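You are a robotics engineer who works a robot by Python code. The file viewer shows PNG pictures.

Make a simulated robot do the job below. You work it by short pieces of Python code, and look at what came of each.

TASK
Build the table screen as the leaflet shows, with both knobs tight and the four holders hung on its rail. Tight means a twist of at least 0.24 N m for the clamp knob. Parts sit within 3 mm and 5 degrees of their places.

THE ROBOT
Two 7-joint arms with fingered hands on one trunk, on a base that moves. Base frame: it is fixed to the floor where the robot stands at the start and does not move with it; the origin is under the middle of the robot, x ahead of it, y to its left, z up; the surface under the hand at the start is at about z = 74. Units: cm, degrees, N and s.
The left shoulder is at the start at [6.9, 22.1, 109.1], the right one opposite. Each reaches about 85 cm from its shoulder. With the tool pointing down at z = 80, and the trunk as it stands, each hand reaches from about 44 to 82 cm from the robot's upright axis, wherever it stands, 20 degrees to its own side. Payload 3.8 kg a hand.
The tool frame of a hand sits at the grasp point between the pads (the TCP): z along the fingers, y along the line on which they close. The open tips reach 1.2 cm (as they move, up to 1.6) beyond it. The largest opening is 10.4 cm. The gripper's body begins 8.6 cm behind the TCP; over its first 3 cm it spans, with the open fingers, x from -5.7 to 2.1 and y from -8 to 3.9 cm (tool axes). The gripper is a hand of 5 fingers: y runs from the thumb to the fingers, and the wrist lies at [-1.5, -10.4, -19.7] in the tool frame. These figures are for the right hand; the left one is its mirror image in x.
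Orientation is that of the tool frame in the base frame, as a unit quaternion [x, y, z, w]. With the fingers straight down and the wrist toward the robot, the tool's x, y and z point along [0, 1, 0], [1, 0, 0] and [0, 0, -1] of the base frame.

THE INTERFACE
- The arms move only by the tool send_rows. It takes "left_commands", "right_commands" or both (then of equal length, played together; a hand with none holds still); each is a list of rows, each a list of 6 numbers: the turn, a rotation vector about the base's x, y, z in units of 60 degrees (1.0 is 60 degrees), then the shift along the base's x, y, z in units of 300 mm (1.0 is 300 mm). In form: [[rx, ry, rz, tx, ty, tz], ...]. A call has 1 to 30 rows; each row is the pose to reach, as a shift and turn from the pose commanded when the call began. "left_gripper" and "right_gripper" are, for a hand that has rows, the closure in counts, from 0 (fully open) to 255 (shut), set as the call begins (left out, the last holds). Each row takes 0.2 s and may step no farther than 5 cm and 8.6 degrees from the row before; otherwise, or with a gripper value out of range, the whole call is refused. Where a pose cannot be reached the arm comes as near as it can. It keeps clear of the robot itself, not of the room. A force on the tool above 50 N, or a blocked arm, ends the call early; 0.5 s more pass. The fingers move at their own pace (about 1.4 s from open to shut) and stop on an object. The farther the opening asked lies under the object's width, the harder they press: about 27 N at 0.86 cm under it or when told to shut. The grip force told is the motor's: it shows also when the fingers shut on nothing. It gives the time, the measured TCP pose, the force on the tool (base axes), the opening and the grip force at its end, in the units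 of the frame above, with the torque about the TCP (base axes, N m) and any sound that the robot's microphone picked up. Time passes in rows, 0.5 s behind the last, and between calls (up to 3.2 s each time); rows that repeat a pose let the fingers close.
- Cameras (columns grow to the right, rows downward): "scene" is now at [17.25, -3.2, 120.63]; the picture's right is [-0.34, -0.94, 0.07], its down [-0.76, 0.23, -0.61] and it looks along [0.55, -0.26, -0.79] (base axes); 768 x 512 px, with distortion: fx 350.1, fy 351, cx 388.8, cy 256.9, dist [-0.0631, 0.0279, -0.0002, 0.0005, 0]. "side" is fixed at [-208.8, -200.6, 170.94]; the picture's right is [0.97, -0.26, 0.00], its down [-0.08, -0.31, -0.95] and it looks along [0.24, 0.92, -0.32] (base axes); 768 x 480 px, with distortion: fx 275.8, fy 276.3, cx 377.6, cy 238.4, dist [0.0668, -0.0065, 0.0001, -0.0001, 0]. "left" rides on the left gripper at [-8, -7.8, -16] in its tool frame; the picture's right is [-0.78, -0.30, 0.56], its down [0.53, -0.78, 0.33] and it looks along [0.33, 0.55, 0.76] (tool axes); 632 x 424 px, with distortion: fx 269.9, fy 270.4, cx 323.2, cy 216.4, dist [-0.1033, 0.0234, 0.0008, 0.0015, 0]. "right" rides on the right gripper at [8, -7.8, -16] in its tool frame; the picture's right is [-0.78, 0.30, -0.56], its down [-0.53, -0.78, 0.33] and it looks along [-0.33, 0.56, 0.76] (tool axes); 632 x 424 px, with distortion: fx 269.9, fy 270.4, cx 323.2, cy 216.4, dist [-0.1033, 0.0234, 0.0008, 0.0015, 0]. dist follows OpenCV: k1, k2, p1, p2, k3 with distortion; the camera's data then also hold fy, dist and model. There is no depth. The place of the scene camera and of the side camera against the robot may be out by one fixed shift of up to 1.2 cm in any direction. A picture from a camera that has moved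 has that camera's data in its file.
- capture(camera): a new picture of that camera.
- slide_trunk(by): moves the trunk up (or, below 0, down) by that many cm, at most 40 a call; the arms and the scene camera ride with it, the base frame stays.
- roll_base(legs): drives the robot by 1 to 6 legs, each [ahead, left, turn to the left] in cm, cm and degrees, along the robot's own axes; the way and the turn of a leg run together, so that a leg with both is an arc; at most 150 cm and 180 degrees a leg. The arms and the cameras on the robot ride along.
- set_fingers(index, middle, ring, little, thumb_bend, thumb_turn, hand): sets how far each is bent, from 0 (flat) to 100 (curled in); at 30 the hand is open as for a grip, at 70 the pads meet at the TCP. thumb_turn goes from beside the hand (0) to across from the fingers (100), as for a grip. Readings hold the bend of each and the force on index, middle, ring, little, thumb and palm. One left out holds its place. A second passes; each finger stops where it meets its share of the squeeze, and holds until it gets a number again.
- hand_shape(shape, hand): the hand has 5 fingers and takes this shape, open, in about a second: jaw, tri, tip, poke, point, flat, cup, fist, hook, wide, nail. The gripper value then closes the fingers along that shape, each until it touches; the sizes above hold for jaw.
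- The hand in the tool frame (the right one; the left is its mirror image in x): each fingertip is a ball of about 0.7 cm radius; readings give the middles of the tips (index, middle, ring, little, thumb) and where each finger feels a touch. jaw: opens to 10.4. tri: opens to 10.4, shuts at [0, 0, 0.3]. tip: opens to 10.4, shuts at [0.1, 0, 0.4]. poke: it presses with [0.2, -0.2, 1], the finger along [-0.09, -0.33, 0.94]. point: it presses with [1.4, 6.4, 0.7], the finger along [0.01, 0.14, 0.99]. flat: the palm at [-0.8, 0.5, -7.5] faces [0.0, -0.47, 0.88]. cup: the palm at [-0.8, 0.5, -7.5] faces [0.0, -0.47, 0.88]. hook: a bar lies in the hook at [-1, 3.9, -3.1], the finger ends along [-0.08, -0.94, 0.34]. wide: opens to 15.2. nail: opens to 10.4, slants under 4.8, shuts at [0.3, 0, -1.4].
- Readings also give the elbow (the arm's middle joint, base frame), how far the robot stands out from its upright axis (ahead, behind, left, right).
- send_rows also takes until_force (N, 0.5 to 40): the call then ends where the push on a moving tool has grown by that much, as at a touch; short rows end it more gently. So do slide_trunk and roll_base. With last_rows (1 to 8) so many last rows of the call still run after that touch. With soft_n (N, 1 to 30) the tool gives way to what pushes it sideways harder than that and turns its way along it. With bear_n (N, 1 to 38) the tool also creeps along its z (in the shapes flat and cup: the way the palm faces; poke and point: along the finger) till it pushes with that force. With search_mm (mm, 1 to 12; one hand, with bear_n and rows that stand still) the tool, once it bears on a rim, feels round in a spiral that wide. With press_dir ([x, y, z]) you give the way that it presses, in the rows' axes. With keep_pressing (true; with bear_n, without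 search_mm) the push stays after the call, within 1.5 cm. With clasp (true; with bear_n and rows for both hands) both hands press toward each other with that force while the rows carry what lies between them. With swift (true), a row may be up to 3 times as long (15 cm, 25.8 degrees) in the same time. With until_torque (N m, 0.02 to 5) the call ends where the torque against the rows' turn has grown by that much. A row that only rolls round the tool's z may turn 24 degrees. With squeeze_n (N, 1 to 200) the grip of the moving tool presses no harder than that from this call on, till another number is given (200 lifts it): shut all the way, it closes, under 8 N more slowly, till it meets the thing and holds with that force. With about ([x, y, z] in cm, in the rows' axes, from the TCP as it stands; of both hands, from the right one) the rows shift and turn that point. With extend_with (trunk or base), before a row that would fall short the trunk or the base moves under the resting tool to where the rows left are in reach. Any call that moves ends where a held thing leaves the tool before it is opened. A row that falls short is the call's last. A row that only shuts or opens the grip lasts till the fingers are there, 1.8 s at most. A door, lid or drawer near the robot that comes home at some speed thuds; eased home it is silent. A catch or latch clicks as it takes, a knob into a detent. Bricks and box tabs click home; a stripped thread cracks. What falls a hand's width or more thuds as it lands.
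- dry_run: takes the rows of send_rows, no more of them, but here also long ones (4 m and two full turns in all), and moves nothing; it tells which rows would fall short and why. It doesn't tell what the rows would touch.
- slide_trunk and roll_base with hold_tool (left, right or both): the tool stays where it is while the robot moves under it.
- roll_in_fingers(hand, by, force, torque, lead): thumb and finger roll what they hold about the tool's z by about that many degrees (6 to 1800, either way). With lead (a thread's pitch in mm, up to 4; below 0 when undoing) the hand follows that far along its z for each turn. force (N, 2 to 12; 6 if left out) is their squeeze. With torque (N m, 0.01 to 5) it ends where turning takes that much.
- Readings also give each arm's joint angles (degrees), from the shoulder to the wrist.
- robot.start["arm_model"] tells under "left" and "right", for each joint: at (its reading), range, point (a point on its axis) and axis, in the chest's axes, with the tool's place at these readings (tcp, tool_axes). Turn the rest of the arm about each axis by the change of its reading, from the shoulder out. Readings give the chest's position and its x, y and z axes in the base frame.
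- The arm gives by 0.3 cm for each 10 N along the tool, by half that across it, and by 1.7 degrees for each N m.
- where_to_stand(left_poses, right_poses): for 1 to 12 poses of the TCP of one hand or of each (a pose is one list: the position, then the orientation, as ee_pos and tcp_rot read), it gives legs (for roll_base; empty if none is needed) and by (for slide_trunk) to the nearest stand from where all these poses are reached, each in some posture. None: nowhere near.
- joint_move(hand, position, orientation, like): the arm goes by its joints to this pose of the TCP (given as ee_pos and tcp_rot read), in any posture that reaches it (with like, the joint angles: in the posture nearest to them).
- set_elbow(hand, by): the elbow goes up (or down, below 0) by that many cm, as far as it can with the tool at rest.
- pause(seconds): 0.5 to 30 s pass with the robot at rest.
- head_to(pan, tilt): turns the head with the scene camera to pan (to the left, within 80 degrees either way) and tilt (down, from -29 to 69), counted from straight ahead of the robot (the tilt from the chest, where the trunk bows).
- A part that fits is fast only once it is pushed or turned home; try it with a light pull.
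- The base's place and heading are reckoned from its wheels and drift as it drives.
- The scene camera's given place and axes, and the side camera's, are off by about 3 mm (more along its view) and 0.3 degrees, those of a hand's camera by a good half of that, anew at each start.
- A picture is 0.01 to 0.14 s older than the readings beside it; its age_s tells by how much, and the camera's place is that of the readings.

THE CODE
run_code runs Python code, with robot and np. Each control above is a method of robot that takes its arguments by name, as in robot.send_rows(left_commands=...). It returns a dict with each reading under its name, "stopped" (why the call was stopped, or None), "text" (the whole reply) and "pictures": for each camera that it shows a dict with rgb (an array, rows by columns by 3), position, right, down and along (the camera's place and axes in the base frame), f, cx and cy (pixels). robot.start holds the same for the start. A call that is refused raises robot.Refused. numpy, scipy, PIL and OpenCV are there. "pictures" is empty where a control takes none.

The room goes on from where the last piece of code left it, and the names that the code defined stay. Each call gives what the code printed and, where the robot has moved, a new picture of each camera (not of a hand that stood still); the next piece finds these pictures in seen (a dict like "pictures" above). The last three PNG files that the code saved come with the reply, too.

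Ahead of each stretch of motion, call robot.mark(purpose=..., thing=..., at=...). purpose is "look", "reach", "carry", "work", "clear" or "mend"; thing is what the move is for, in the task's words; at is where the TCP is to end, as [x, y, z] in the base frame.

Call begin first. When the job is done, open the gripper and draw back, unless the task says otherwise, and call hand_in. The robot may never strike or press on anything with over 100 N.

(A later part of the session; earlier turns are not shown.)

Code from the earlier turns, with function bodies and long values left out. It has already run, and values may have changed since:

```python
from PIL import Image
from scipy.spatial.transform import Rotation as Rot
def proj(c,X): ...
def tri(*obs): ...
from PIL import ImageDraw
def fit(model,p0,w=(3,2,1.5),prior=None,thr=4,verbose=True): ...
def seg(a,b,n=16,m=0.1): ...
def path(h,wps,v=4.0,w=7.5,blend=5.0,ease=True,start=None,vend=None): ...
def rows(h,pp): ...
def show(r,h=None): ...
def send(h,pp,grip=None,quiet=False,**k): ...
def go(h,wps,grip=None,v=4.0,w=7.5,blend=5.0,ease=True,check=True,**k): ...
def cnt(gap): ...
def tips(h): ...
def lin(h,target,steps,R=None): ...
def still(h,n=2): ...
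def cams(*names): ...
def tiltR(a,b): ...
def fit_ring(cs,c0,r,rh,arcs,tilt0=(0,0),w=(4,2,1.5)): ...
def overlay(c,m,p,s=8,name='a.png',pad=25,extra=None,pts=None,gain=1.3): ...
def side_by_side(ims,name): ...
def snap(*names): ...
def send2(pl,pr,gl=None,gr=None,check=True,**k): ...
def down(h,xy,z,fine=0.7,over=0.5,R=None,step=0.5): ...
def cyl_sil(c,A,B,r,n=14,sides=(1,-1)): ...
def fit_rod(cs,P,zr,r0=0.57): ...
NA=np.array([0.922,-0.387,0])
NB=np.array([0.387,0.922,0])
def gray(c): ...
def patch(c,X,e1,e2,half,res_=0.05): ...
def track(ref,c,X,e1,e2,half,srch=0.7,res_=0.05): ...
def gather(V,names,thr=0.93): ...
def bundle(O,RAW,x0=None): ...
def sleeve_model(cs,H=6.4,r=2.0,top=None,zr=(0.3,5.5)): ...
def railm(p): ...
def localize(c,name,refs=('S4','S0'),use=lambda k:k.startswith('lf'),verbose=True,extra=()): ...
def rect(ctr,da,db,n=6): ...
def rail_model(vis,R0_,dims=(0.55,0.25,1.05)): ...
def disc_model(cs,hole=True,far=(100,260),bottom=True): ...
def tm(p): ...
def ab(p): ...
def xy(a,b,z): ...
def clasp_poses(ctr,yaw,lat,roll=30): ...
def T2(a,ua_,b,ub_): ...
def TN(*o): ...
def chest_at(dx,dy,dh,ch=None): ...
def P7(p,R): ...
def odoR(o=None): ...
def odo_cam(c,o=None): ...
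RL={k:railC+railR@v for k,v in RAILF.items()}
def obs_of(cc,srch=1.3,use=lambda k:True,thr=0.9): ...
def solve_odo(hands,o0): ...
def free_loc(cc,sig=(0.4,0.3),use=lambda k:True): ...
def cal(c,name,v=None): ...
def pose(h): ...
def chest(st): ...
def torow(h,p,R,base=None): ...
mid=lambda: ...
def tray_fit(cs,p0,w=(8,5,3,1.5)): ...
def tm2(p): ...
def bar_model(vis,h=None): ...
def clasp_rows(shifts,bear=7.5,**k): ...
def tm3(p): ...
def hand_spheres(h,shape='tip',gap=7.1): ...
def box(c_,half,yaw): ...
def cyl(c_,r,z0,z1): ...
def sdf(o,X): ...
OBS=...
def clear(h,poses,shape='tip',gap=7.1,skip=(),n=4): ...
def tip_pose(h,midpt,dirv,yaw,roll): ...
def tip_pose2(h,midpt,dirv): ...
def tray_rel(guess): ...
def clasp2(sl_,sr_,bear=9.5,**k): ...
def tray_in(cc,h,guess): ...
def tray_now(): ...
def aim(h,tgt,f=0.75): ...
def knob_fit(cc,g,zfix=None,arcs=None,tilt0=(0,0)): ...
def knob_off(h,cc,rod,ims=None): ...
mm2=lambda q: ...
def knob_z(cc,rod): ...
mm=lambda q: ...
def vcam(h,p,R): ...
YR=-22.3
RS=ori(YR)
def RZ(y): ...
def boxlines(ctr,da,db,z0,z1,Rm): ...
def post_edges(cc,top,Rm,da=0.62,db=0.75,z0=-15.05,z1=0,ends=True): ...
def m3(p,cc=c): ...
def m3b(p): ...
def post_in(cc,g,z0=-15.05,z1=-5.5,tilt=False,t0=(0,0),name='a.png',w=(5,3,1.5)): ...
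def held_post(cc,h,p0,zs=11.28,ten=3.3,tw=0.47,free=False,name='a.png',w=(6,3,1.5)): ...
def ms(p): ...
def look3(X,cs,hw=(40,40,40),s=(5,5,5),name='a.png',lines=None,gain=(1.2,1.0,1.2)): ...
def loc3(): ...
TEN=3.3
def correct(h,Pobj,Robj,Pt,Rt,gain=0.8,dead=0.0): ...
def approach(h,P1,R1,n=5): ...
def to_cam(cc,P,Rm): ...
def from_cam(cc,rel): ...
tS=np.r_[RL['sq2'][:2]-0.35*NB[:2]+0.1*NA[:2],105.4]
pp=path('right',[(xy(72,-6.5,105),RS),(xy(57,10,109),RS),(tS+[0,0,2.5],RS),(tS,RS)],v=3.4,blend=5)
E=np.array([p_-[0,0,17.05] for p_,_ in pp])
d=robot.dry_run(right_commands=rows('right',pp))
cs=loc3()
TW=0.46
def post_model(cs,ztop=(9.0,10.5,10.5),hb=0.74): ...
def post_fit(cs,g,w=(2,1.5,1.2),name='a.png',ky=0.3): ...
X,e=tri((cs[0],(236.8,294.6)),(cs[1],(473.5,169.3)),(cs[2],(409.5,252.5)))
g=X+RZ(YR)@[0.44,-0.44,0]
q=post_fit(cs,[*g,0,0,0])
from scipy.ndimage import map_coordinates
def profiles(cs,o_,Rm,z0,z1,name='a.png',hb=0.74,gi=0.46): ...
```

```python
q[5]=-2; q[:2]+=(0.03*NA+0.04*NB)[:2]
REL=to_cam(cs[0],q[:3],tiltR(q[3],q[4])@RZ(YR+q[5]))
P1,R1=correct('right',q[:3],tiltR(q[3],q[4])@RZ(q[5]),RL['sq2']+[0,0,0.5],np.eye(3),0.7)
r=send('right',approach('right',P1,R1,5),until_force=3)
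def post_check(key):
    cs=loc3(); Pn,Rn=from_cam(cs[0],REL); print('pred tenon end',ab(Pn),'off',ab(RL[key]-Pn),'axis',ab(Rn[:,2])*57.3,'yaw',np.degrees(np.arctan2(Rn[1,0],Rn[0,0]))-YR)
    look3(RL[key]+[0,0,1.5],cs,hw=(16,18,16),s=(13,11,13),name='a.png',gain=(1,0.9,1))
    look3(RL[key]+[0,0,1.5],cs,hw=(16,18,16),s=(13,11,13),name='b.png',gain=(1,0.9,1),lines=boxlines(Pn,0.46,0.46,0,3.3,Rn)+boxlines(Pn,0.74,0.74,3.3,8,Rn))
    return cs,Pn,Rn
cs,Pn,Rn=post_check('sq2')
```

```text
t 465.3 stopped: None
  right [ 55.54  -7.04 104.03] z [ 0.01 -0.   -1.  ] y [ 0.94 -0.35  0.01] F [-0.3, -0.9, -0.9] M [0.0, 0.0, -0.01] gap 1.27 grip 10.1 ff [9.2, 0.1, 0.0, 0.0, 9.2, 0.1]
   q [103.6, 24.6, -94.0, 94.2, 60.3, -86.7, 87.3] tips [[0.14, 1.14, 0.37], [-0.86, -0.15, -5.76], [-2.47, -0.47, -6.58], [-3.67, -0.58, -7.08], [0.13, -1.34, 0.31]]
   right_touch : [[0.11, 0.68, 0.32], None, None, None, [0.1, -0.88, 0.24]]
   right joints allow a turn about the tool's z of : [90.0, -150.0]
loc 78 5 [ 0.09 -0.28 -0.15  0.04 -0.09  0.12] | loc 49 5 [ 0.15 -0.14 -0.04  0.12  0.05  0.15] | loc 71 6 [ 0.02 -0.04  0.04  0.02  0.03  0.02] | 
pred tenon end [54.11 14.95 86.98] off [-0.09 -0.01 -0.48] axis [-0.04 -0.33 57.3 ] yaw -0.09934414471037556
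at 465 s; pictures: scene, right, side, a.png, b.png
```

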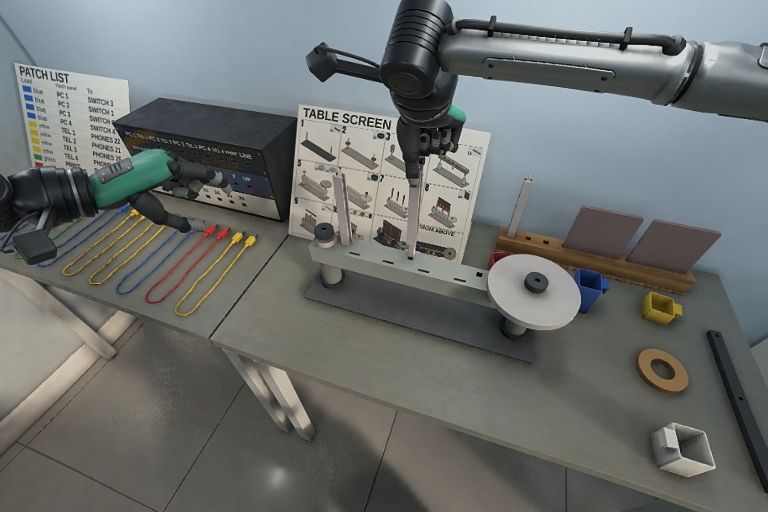

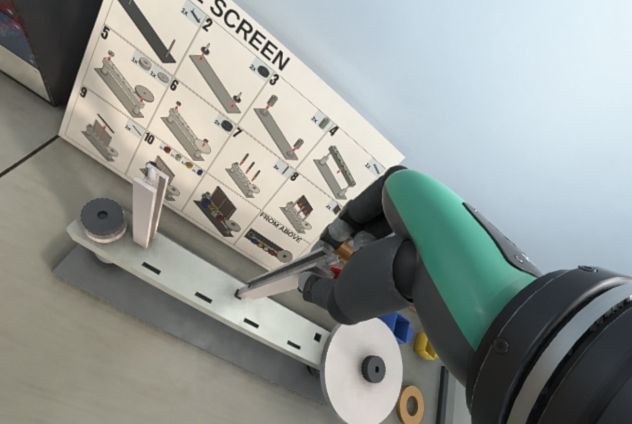

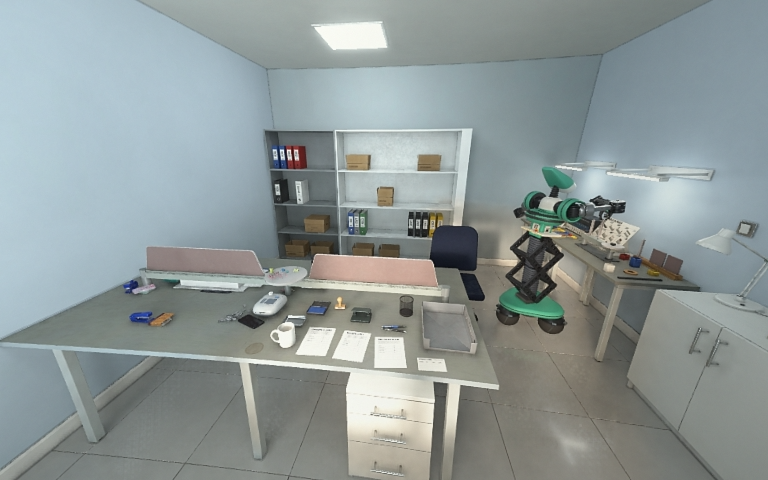

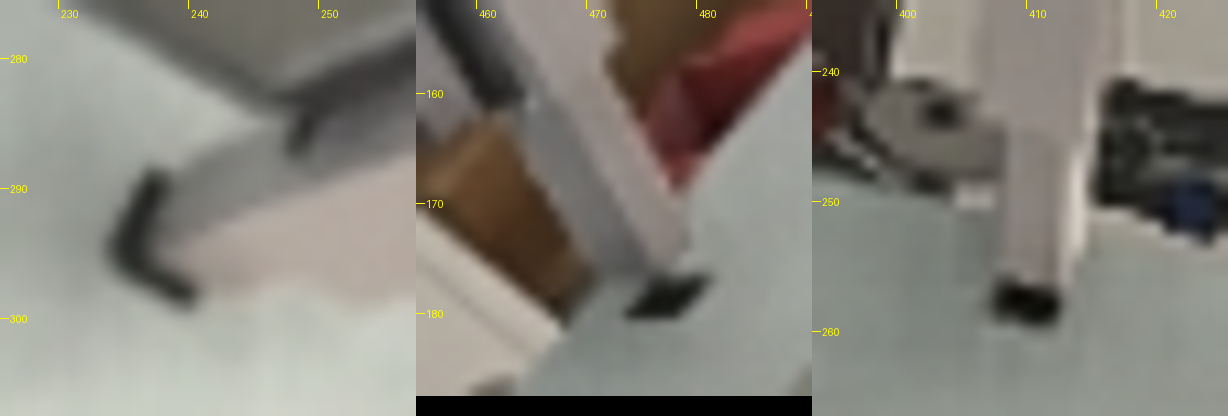

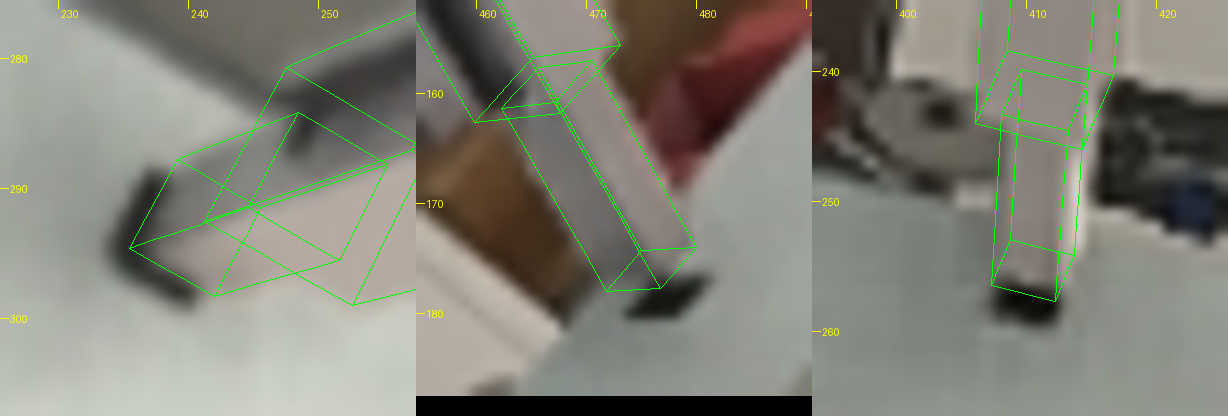

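```python
p,R=pose('right'); zseat=p[2]-(Pn[2]-86.5)-3.3; print('seat z',zseat)
dz=[0.15,0.35,0.55,0.75,1.0,1.35,1.75,2.15,2.55,2.85]
d_=-0.05*NA+0.03*NB
r=send('right',[(p+d_-[0,0,z],R) for z in dz],until_force=4)
togo=pose('right')[0][2]-zseat; print('left to go',togo)
if togo<2:
    robot.mark(purpose='work',thing='post',at=[float(p[0]),float(p[1]),float(zseat)])
    p,R=pose('right')
    r=send('right',[(p-[0,0,z],R) for z in np.arange(0.1,togo+1.2,0.2)],until_force=13,squeeze_n=16)
    print('left to go',pose('right')[0][2]-zseat)
cs=loc3(); look3(RL['sq2']+[0,0,1.5],cs,hw=(22,25,22),s=(9,8,9),gain=(1,0.9,1),lines=None)
look3(RL['sq2']+[0,0,1.5],cs,hw=(22,25,22),s=(9,8,9),gain=(1,0.9,1),name='b.png',lines=boxlines(RL['sq2'],0.74,0.74,0,5,RZ(YR)))
```

```text
seat z 100.2482569333826
t 467.0 stopped: stopped in row 6 (right hand): the force on the tool changed by as much as was asked; the commanded pose now lies on the row's line, as far along as the tool got
  right [ 55.57  -7.01 103.48] z [ 0.01 -0.   -1.  ] y [ 0.94 -0.35  0.01] F [0.0, 0.1, 1.0] M [-0.01, -0.01, -0.03] gap 1.17 grip 9.5 ff [8.5, 0.1, 0.0, 0.0, 8.5, 0.0]
   q [103.0, 24.5, -94.1, 94.1, 59.6, -86.5, 87.5] tips [[0.15, 1.02, 0.28], [-0.86, -0.15, -5.76], [-2.46, -0.44, -6.69], [-3.67, -0.58, -7.08], [-0.07, -1.29, 0.21]]
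   right_touch : [[0.06, 0.67, 0.21], None, None, None, [-0.03, -0.9, 0.18]]
   right joints allow a turn about the tool's z of : [90.0, -150.0]
   stopped in row 6 (right hand) : the force on the tool changed by as much as was asked; the commanded pose now lies on the row's line, as far along as the tool got
left to go 3.2317430666173976
loc 78 5 [ 0.03 -0.12 -0.03  0.13  0.03  0.15] | loc 49 5 [ 0.26 -0.07 -0.05  0.08  0.1   0.06] | loc 69 5 [ 0.04 -0.05  0.05  0.03  0.05  0.03] |
at 467 s; pictures: scene, right, side, a.png, b.png
```

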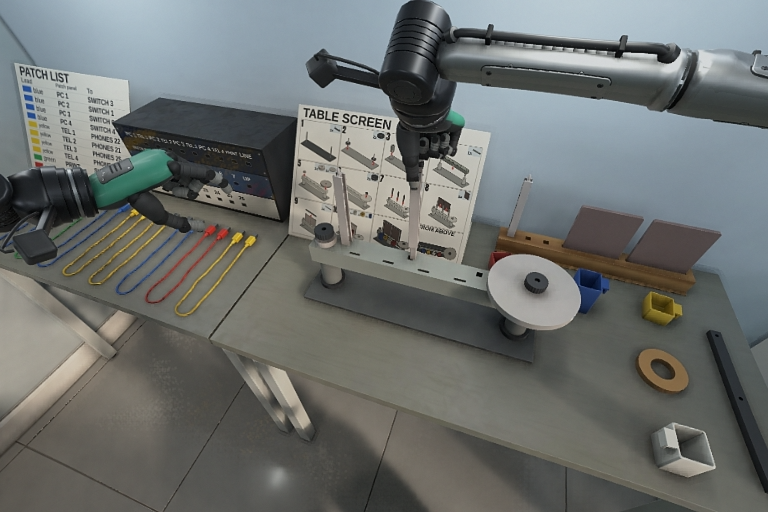

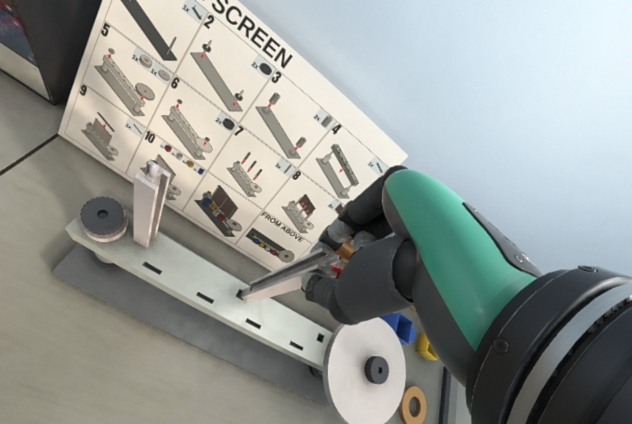

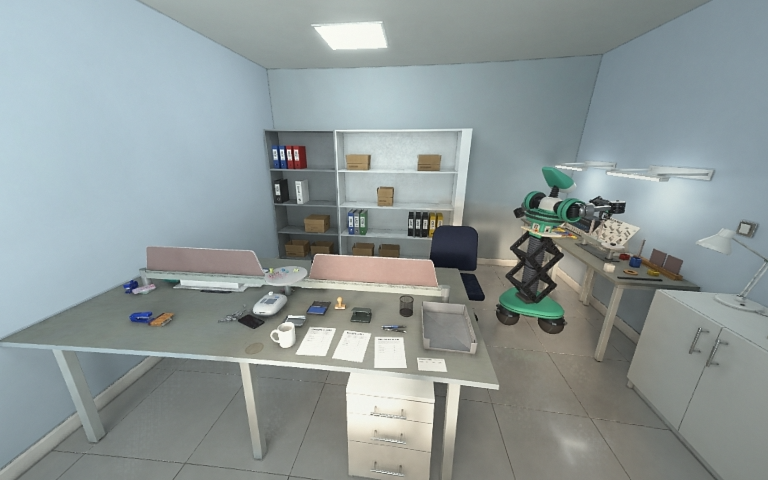

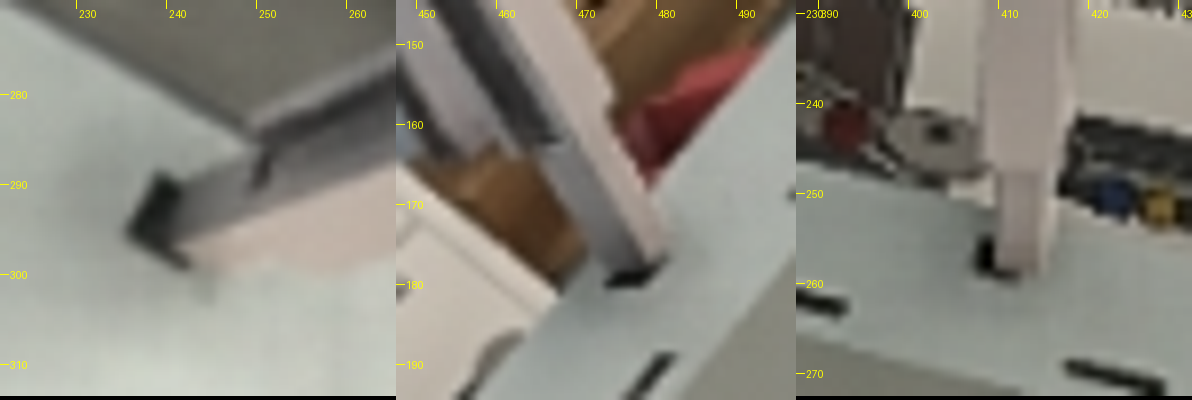

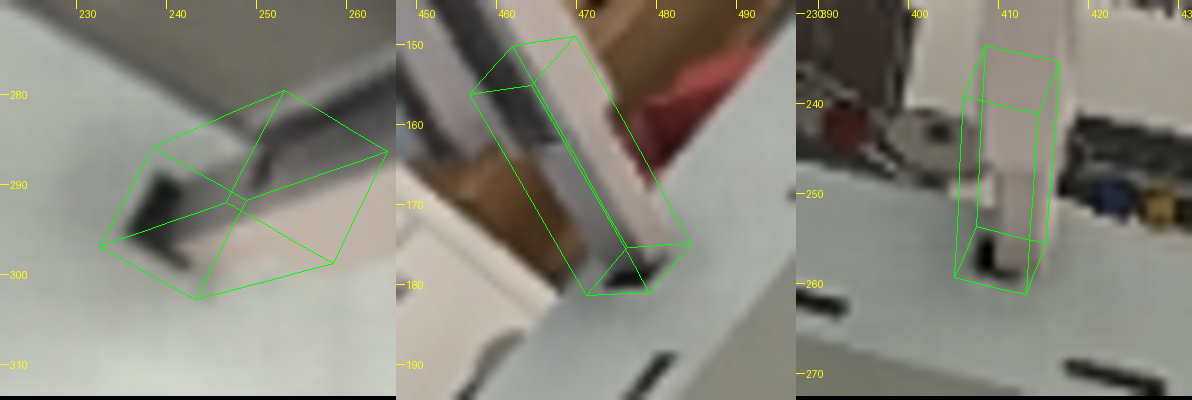

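```python
X,e=tri((cs[0],(240.3,296.5)),(cs[1],(477.2,177.8)),(cs[2],(409.9,258.4))); print(ab(X),e,'hole',ab(RL['sq2']))
def body_model(cs,ztop=(9.0,10.5,10.5),hb=0.74,z=86.5):
    def m(p):
        Rm=tiltR(p[2],p[3])@RZ(YR+p[4]); o_=np.r_[p[:2],z]; T=lambda *v:o_+Rm@np.array(v,float); L=[]; t=0.45
        for cc,zt in zip(cs,ztop):
            L+=post_edges(cc,o_,Rm,hb,hb,3.9,3.3+zt)
            v=Rm.T@(cc['position']-o_); steep=v[2]/np.linalg.norm(v[:2]); sb=np.sign(v[1])
            L+=[(e[0],e[1][::2]) for e in post_edges(cc,o_,Rm,t,t,0.5,3.0-0.35*steep)]
            L.append((cc,seg(T(-t,sb*t,0.4),T(-t,sb*t,3.0-0.35*steep),14,0.05)))
        return L
    return m
m_=body_model(cs); g=X+RZ(YR)@[0.44,-0.44,0]
qq=fit(m_,[*g[:2],-1,0,0],w=(2,1.5,1.2),thr=3,prior=lambda q:[q[4]*0.3]); side_by_side([overlay(cc,m_,qq,s=6,name=None,pad=10,gain=1.1) for cc in cs],'a.png')
print('end',ab(np.r_[qq[:2],86.5]),'axis',ab(tiltR(qq[2],qq[3])[:,2])*57.3,'yaw',qq[4])
profiles(cs,np.r_[qq[:2],86.5],tiltR(qq[2],qq[3])@RZ(YR),4.5,11,name='b.png')
```

```text
[53.82 14.97 86.61] [array([-0.1, -0.8]), array([ 1.3, -0.1]), array([-0.1, -0.6])] hole [54.02 14.95 86.5 ]
fit [55.56 -7.56 -1.12  0.23  1.84] n 192 med 0.31
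end [54.15 14.54 86.5 ] axis [-0.22  1.13 57.29] yaw 1.8436338283273186
at 467 s; pictures: a.png, b.png
```

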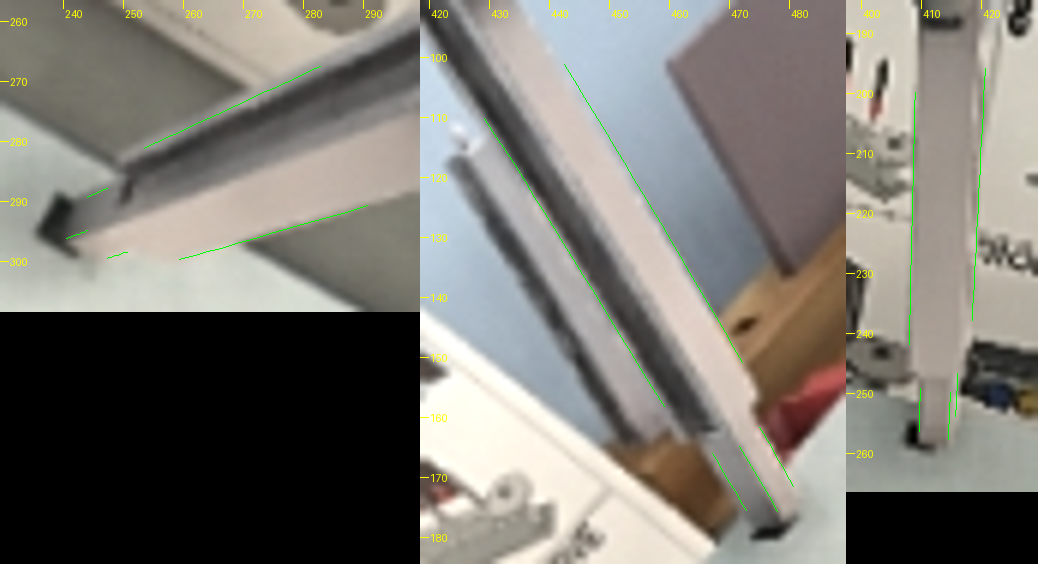

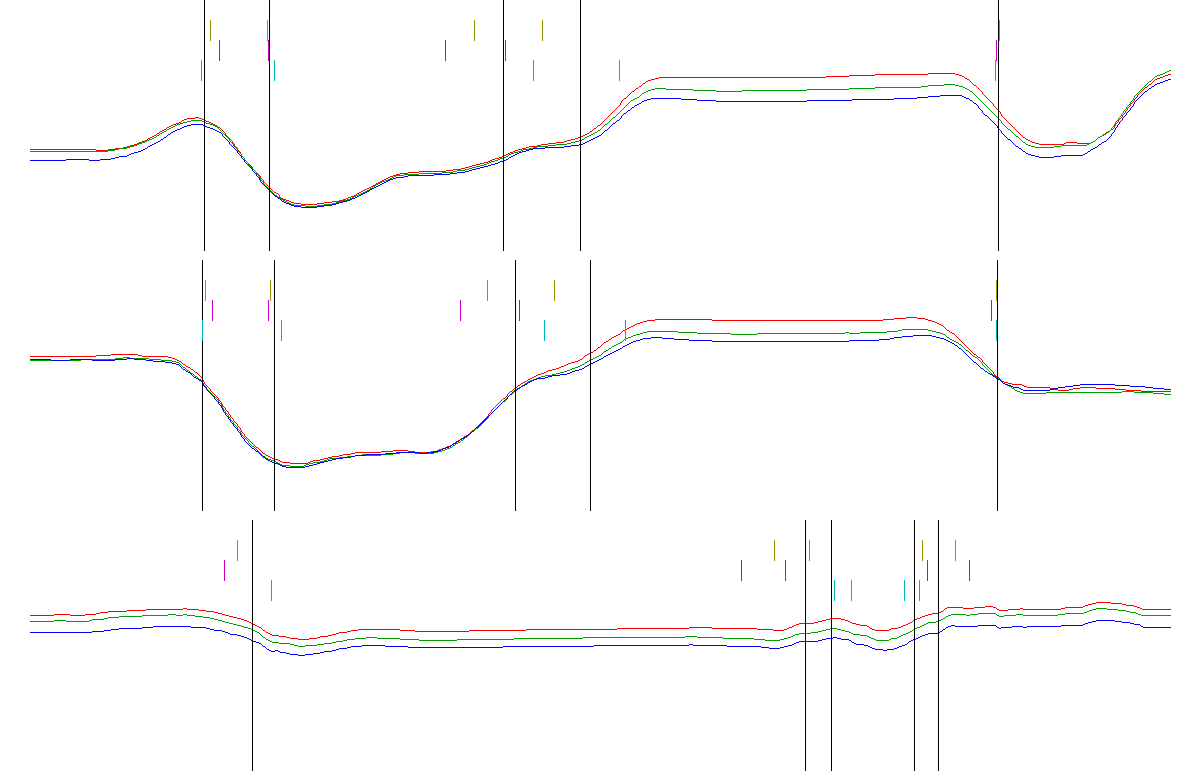

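```python
robot.mark(purpose='mend',thing='post',at=[55.55,-7.1,103.8])
P1,R1=correct('right',np.r_[qq[:2],86.5],tiltR(qq[2],qq[3])@RZ(3.5),RL['sq2']+[0,0,0.4],np.eye(3),0.9)
p,R=pose('right'); print(P1-p)
r=send('right',[(p+[0,0,0.3],R),(P1,R1)])
def post_now(key,z,g=(0,0,0),name='a.png'):
    cs=loc3(); m_=body_model(cs,z=z)
    qq=fit(m_,[*RL[key][:2],*g],w=(2.5,1.5,1.2),thr=3,prior=lambda q:[q[4]*0.3]); side_by_side([overlay(cc,m_,qq,s=6,name=None,pad=10,gain=1.1) for cc in cs],name)
    print('off',ab(RL[key]-np.r_[qq[:2],z]),'axis',ab(tiltR(qq[2],qq[3])[:,2])*57.3,'yaw',qq[4])
    look3(RL[key]+[0,0,1.0],cs,hw=(14,16,14),s=(14,12,14),name='b.png',gain=(1,0.9,1))
    return cs,qq
cs,qq=post_now('sq2',86.5+pose('right')[0][2]-103.5)
profiles(cs,np.r_[qq[:2],86.8],tiltR(qq[2],qq[3])@RZ(YR),4.5,11,name='c.png')
```

```text
[-0.02  0.06  0.41]
t 467.9 stopped: None
  right [ 55.66  -7.06 103.87] z [ 0.01  0.01 -1.  ] y [ 0.91 -0.4   0.  ] F [0.2, -0.7, 0.6] M [0.02, -0.01, 0.06] gap 1.16 grip 9.5 ff [8.0, 0.0, 0.0, 0.0, 7.9, 0.1]
   q [103.0, 23.6, -93.5, 93.1, 60.0, -88.4, 90.3] tips [[0.18, 1.0, 0.37], [-0.86, -0.15, -5.76], [-2.46, -0.44, -6.69], [-3.67, -0.58, -7.08], [-0.07, -1.29, 0.21]]
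   right_touch : [[0.1, 0.62, 0.26], None, None, None, [-0.04, -0.9, 0.21]]
   right joints allow a turn about the tool's z of : [90.0, -150.0]
loc 79 5 [ 0.11 -0.14  0.05 -0.21  0.03  0.52] | loc 48 5 [ 0.18 -0.12 -0.05  0.1   0.04  0.12] | loc 69 5 [-0.    0.01  0.02 -0.    0.    0.  ] | 
fit [55.3  -7.23 -0.31  0.88 -7.24] n 175 med 0.28
off [ 0.24  0.22 -0.37] axis [ 0.69  0.63 57.29] yaw -7.240636166629484
at 468 s; pictures: scene, right, side, a.png, b.png, c.png
```

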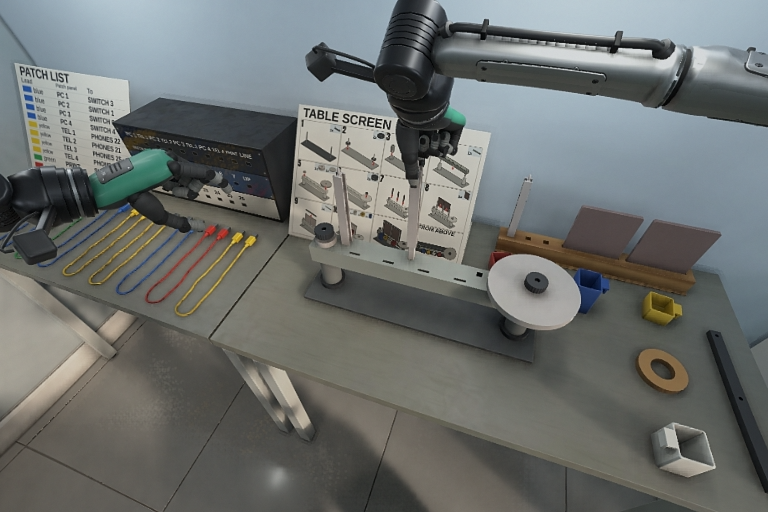

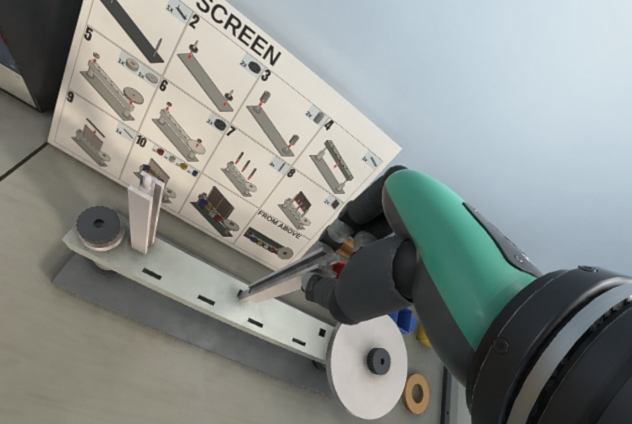

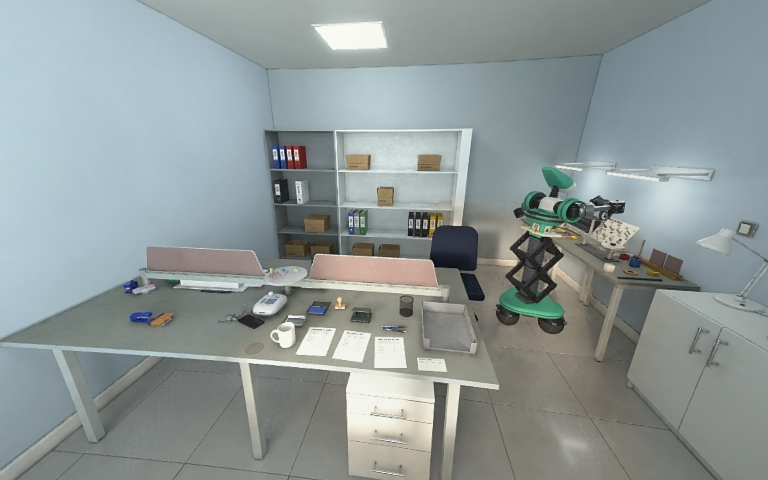

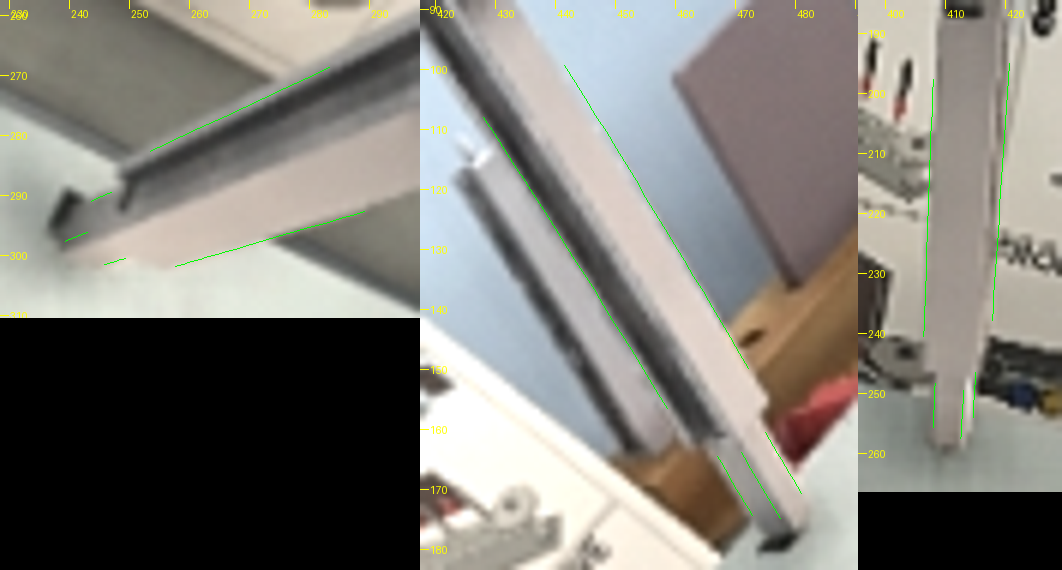

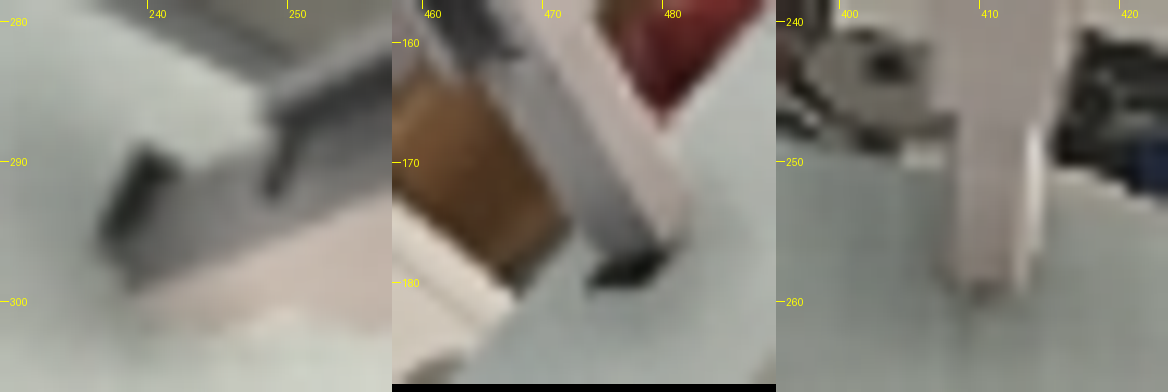

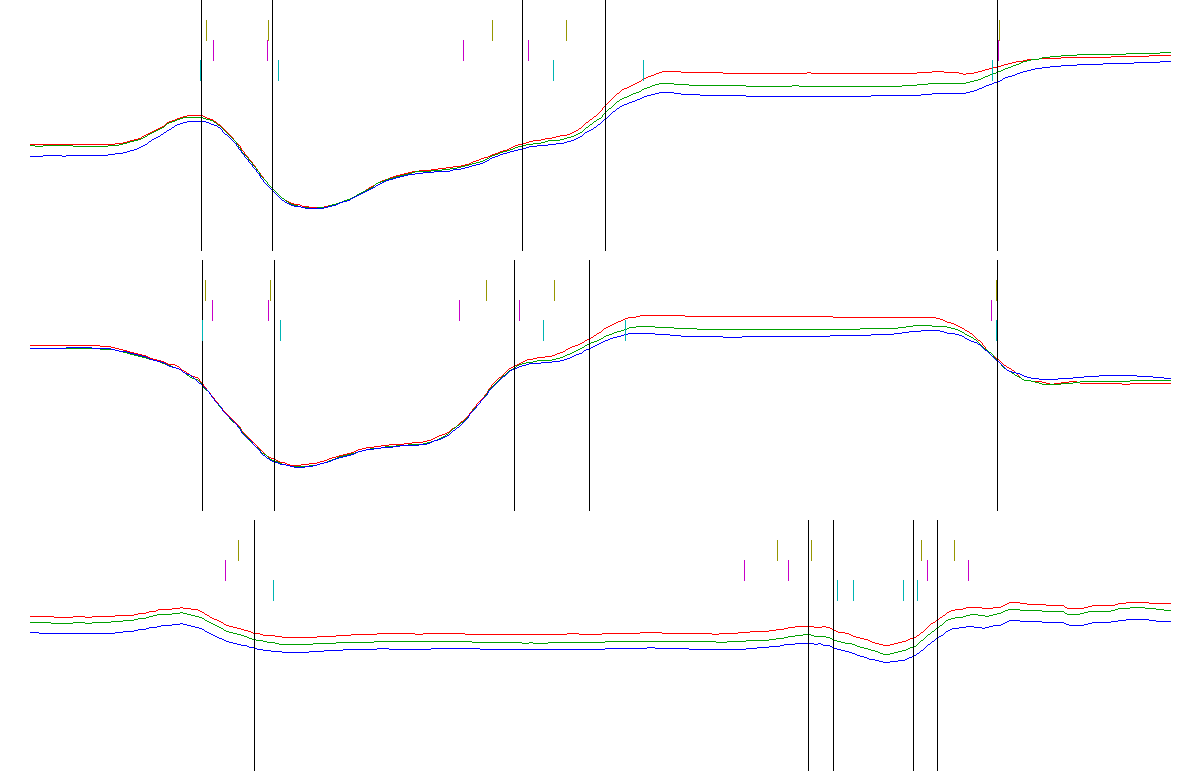

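```python
p,R=pose('right')
r=send('right',[(p+0.17*NA+0.16*NB+[0,0,-0.1],R)])
cs,qq=post_now('sq2',86.5+pose('right')[0][2]-103.5)
```

```text
t 468.3 stopped: None
  right [ 55.79  -6.86 103.64] z [ 0.01  0.01 -1.  ] y [ 0.91 -0.4   0.  ] F [-0.2, 0.5, -0.7] M [-0.01, 0.01, 0.02] gap 1.16 grip 9.6 ff [8.0, 0.0, 0.0, 0.0, 8.0, 0.1]
   q [102.8, 23.3, -93.6, 92.6, 59.9, -88.3, 90.2] tips [[0.18, 1.0, 0.37], [-0.86, -0.15, -5.76], [-2.46, -0.44, -6.69], [-3.67, -0.58, -7.08], [-0.07, -1.29, 0.21]]
   right_touch : [[0.12, 0.69, 0.35], None, None, None, [-0.05, -0.92, 0.22]]
   right joints allow a turn about the tool's z of : [90.0, -150.0]
loc 79 5 [ 0.05 -0.15  0.04  0.09  0.01  0.18] | loc 48 5 [ 0.17 -0.12 -0.04  0.11  0.04  0.11] | loc 68 5 [-0.02 -0.03  0.02  0.01 -0.    0.01] | 
fit [55.33 -7.01  0.13  1.24 -0.34] n 199 med 0.28
off [ 0.29 -0.   -0.14] axis [ 1.2   0.37 57.29] yaw -0.34466553957908574
at 468 s; pictures: scene, side, a.png, b.png
```

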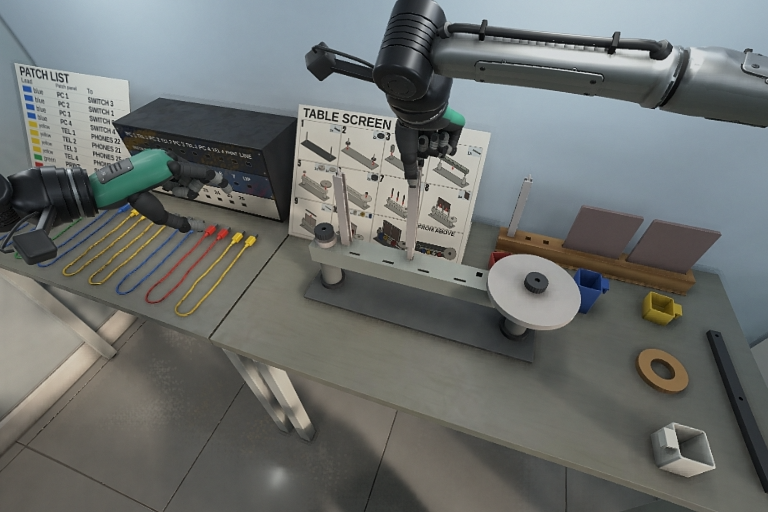

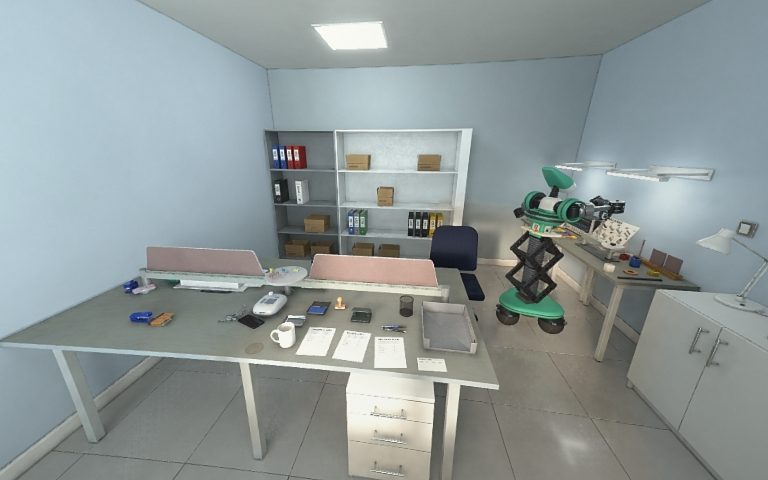

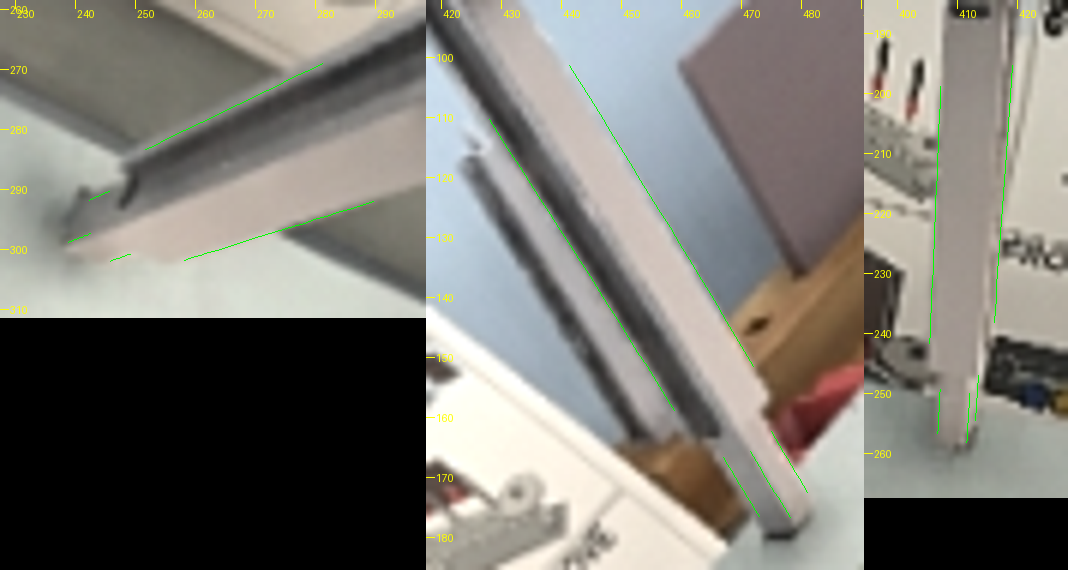

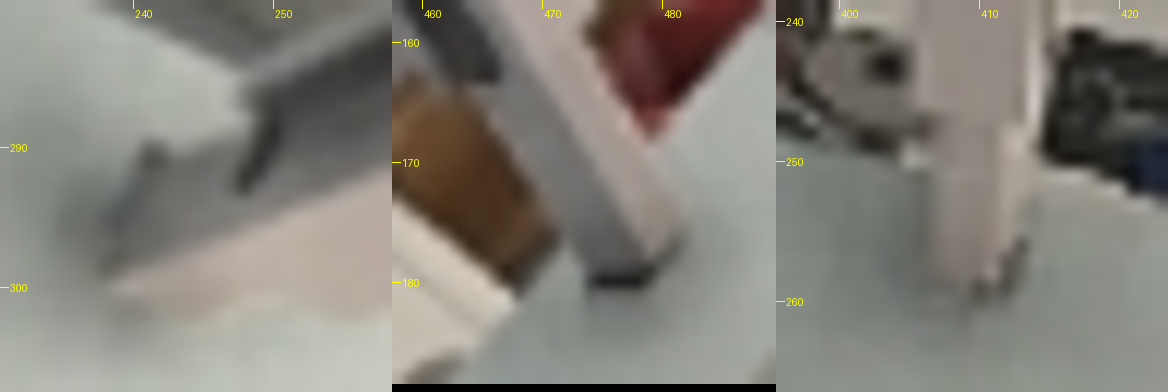

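```python
p,R=pose('right')
dR=Rot.from_rotvec(np.radians(-0.7)*NB).as_matrix(); print(ab(dR@[0,0,-17.0]))
r=send('right',[(p+0.06*NA-0.04*NB+[0,0,0.08],dR@R)])
cs,qq=post_now('sq2',86.5+pose('right')[0][2]-103.5)
```

```text
[  0.21   0.   -17.  ]
t 468.9 stopped: None
  right [ 55.68  -6.91 103.84] z [ 0.02  0.01 -1.  ] y [ 0.91 -0.4   0.01] F [0.2, 0.1, -0.5] M [0.03, 0.02, -0.01] gap 1.16 grip 10.0 ff [8.0, 0.1, 0.1, 0.1, 8.0, 0.0]
   q [102.8, 23.5, -93.7, 93.4, 59.1, -88.2, 90.9] tips [[0.18, 1.0, 0.37], [-0.86, -0.15, -5.76], [-2.46, -0.44, -6.69], [-3.67, -0.58, -7.08], [-0.07, -1.29, 0.21]]
   right_touch : [[0.09, 0.68, 0.33], None, None, None, [0.05, -0.94, 0.16]]
   right joints allow a turn about the tool's z of : [90.0, -150.0]
loc 81 5 [ 0.28 -0.19  0.01 -0.03  0.17  0.04] | loc 48 4 [ 0.16 -0.16 -0.08  0.11  0.02  0.15] | loc 68 5 [-0.01 -0.01  0.02  0.    0.    0.01] | 
fit [55.62 -7.07 -0.1   0.52  0.48] n 201 med 0.35
off [ 0.01 -0.06 -0.34] axis [ 0.44  0.29 57.3 ] yaw 0.4775018955197002
at 469 s; pictures: scene, side, a.png, b.png
```

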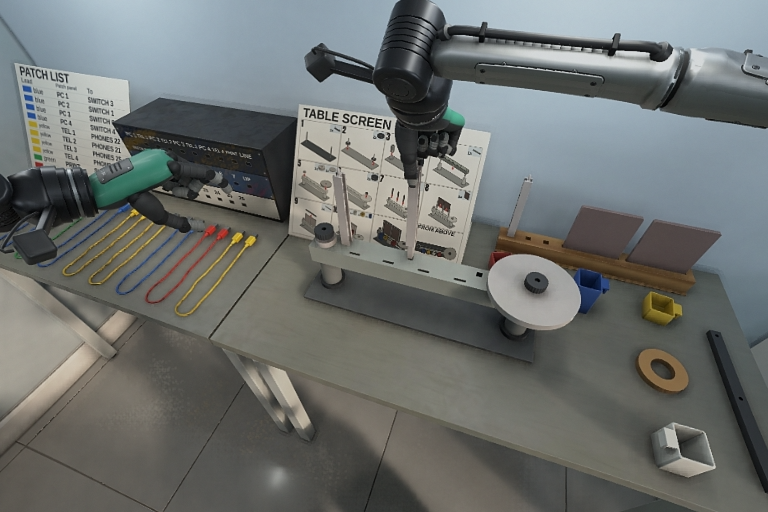

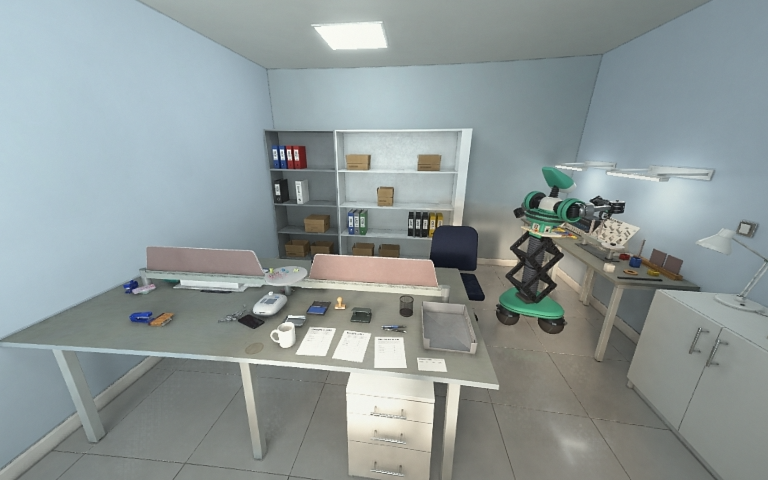

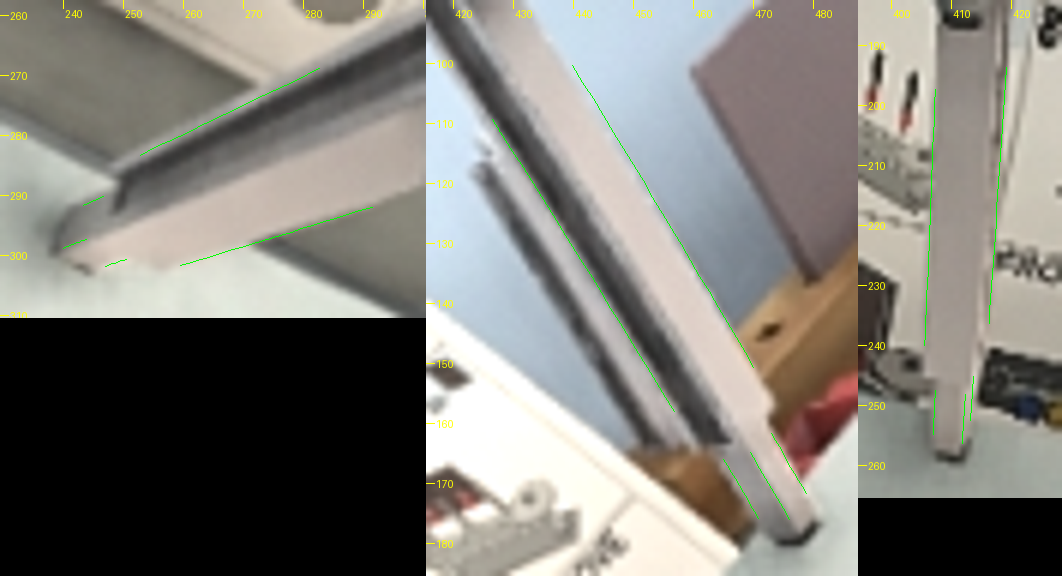

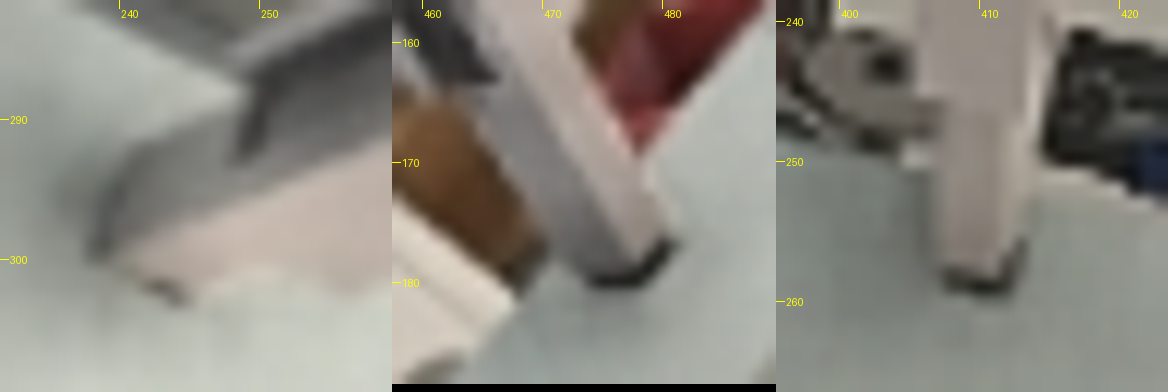

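```python
robot.mark(purpose='carry',thing='post',at=[55.68,-6.95,float(zseat)])
p,R=pose('right')
dz=[0.1,0.22,0.35,0.5,0.7,0.95,1.3,1.7,2.1,2.45]
r=send('right',[(p-0.04*NB-[0,0,z],R) for z in dz],until_force=3.5)
togo=pose('right')[0][2]-zseat; print('left to go',togo)
if togo<2.2:
    robot.mark(purpose='work',thing='post',at=[float(p[0]),float(p[1]),float(zseat)])
    p,R=pose('right')
    r=send('right',[(p-[0,0,z],R) for z in np.arange(0.1,togo+1.3,0.2)],until_force=13,squeeze_n=16)
    print('left to go',pose('right')[0][2]-zseat)
cs=loc3(); look3(RL['sq2']+[0,0,1.5],cs,hw=(22,25,22),s=(9,8,9),gain=(1,0.9,1),lines=None)
look3(RL['sq2']+[0,0,1.5],cs,hw=(22,25,22),s=(9,8,9),gain=(1,0.9,1),name='b.png',lines=boxlines(RL['sq2'],0.74,0.74,0,5,RZ(YR)))
```

```text
t 471.3 stopped: None
  right [ 55.57  -6.94 101.19] z [ 0.02  0.01 -1.  ] y [ 0.91 -0.41  0.01] F [-0.9, -0.1, 0.2] M [-0.01, -0.03, -0.02] gap 1.11 grip 10.3 ff [6.9, 0.1, 0.0, 0.0, 7.0, 0.0]
   q [100.4, 23.9, -95.0, 94.2, 56.7, -86.8, 92.5] tips [[0.02, 0.82, 0.31], [-0.86, -0.15, -5.76], [-2.46, -0.44, -6.69], [-3.67, -0.58, -7.08], [-0.01, -1.15, 0.21]]
   right_touch : [[0.14, 0.7, 0.31], None, None, None, [0.0, -0.88, 0.22]]
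   right joints allow a turn about the tool's z of : [90.0, -150.0]
left to go 0.9417430666173914
t 474.2 stopped: stopped in row 11 (right hand): the force on the tool changed by as much as was asked; the commanded pose now lies on the row's line, as far along as the tool got
  right [ 55.92  -6.83 100.24] z [ 0.03  0.01 -1.  ] y [ 0.92 -0.4   0.02] F [-1.0, 0.1, 3.4] M [0.02, 0.01, 0.04] gap 0.9 grip 16.0 ff [14.1, 0.0, 0.0, 0.1, 14.9, 0.0]
   q [99.1, 23.9, -95.2, 94.0, 55.1, -85.9, 93.1] tips [[0.24, 0.8, 0.33], [-0.86, -0.15, -5.76], [-2.46, -0.44, -6.69], [-3.67, -0.58, -7.08], [-0.08, -1.23, 0.21]]
   right_touch : [[0.15, 0.53, 0.24], None, None, None, [-0.13, -1.03, 0.15]]
   right joints allow a turn about the tool's z of : [90.0, -150.0]
   stopped in row 11 (right hand) : the force on the tool changed by as much as was asked; the commanded pose now lies on the row's line, as far along as the tool got
left to go -0.008256933382611464
loc 74 5 [ 0.1  -0.15 -0.08  0.07  0.12  0.11] | loc 47 4 [ 0.26 -0.19 -0.27  0.03  0.05  0.05] | loc 62 5 [ 0.08 -0.01  0.01  0.01  0.06  0.01] |
at 474 s; pictures: scene, right, side, a.png, b.png
```

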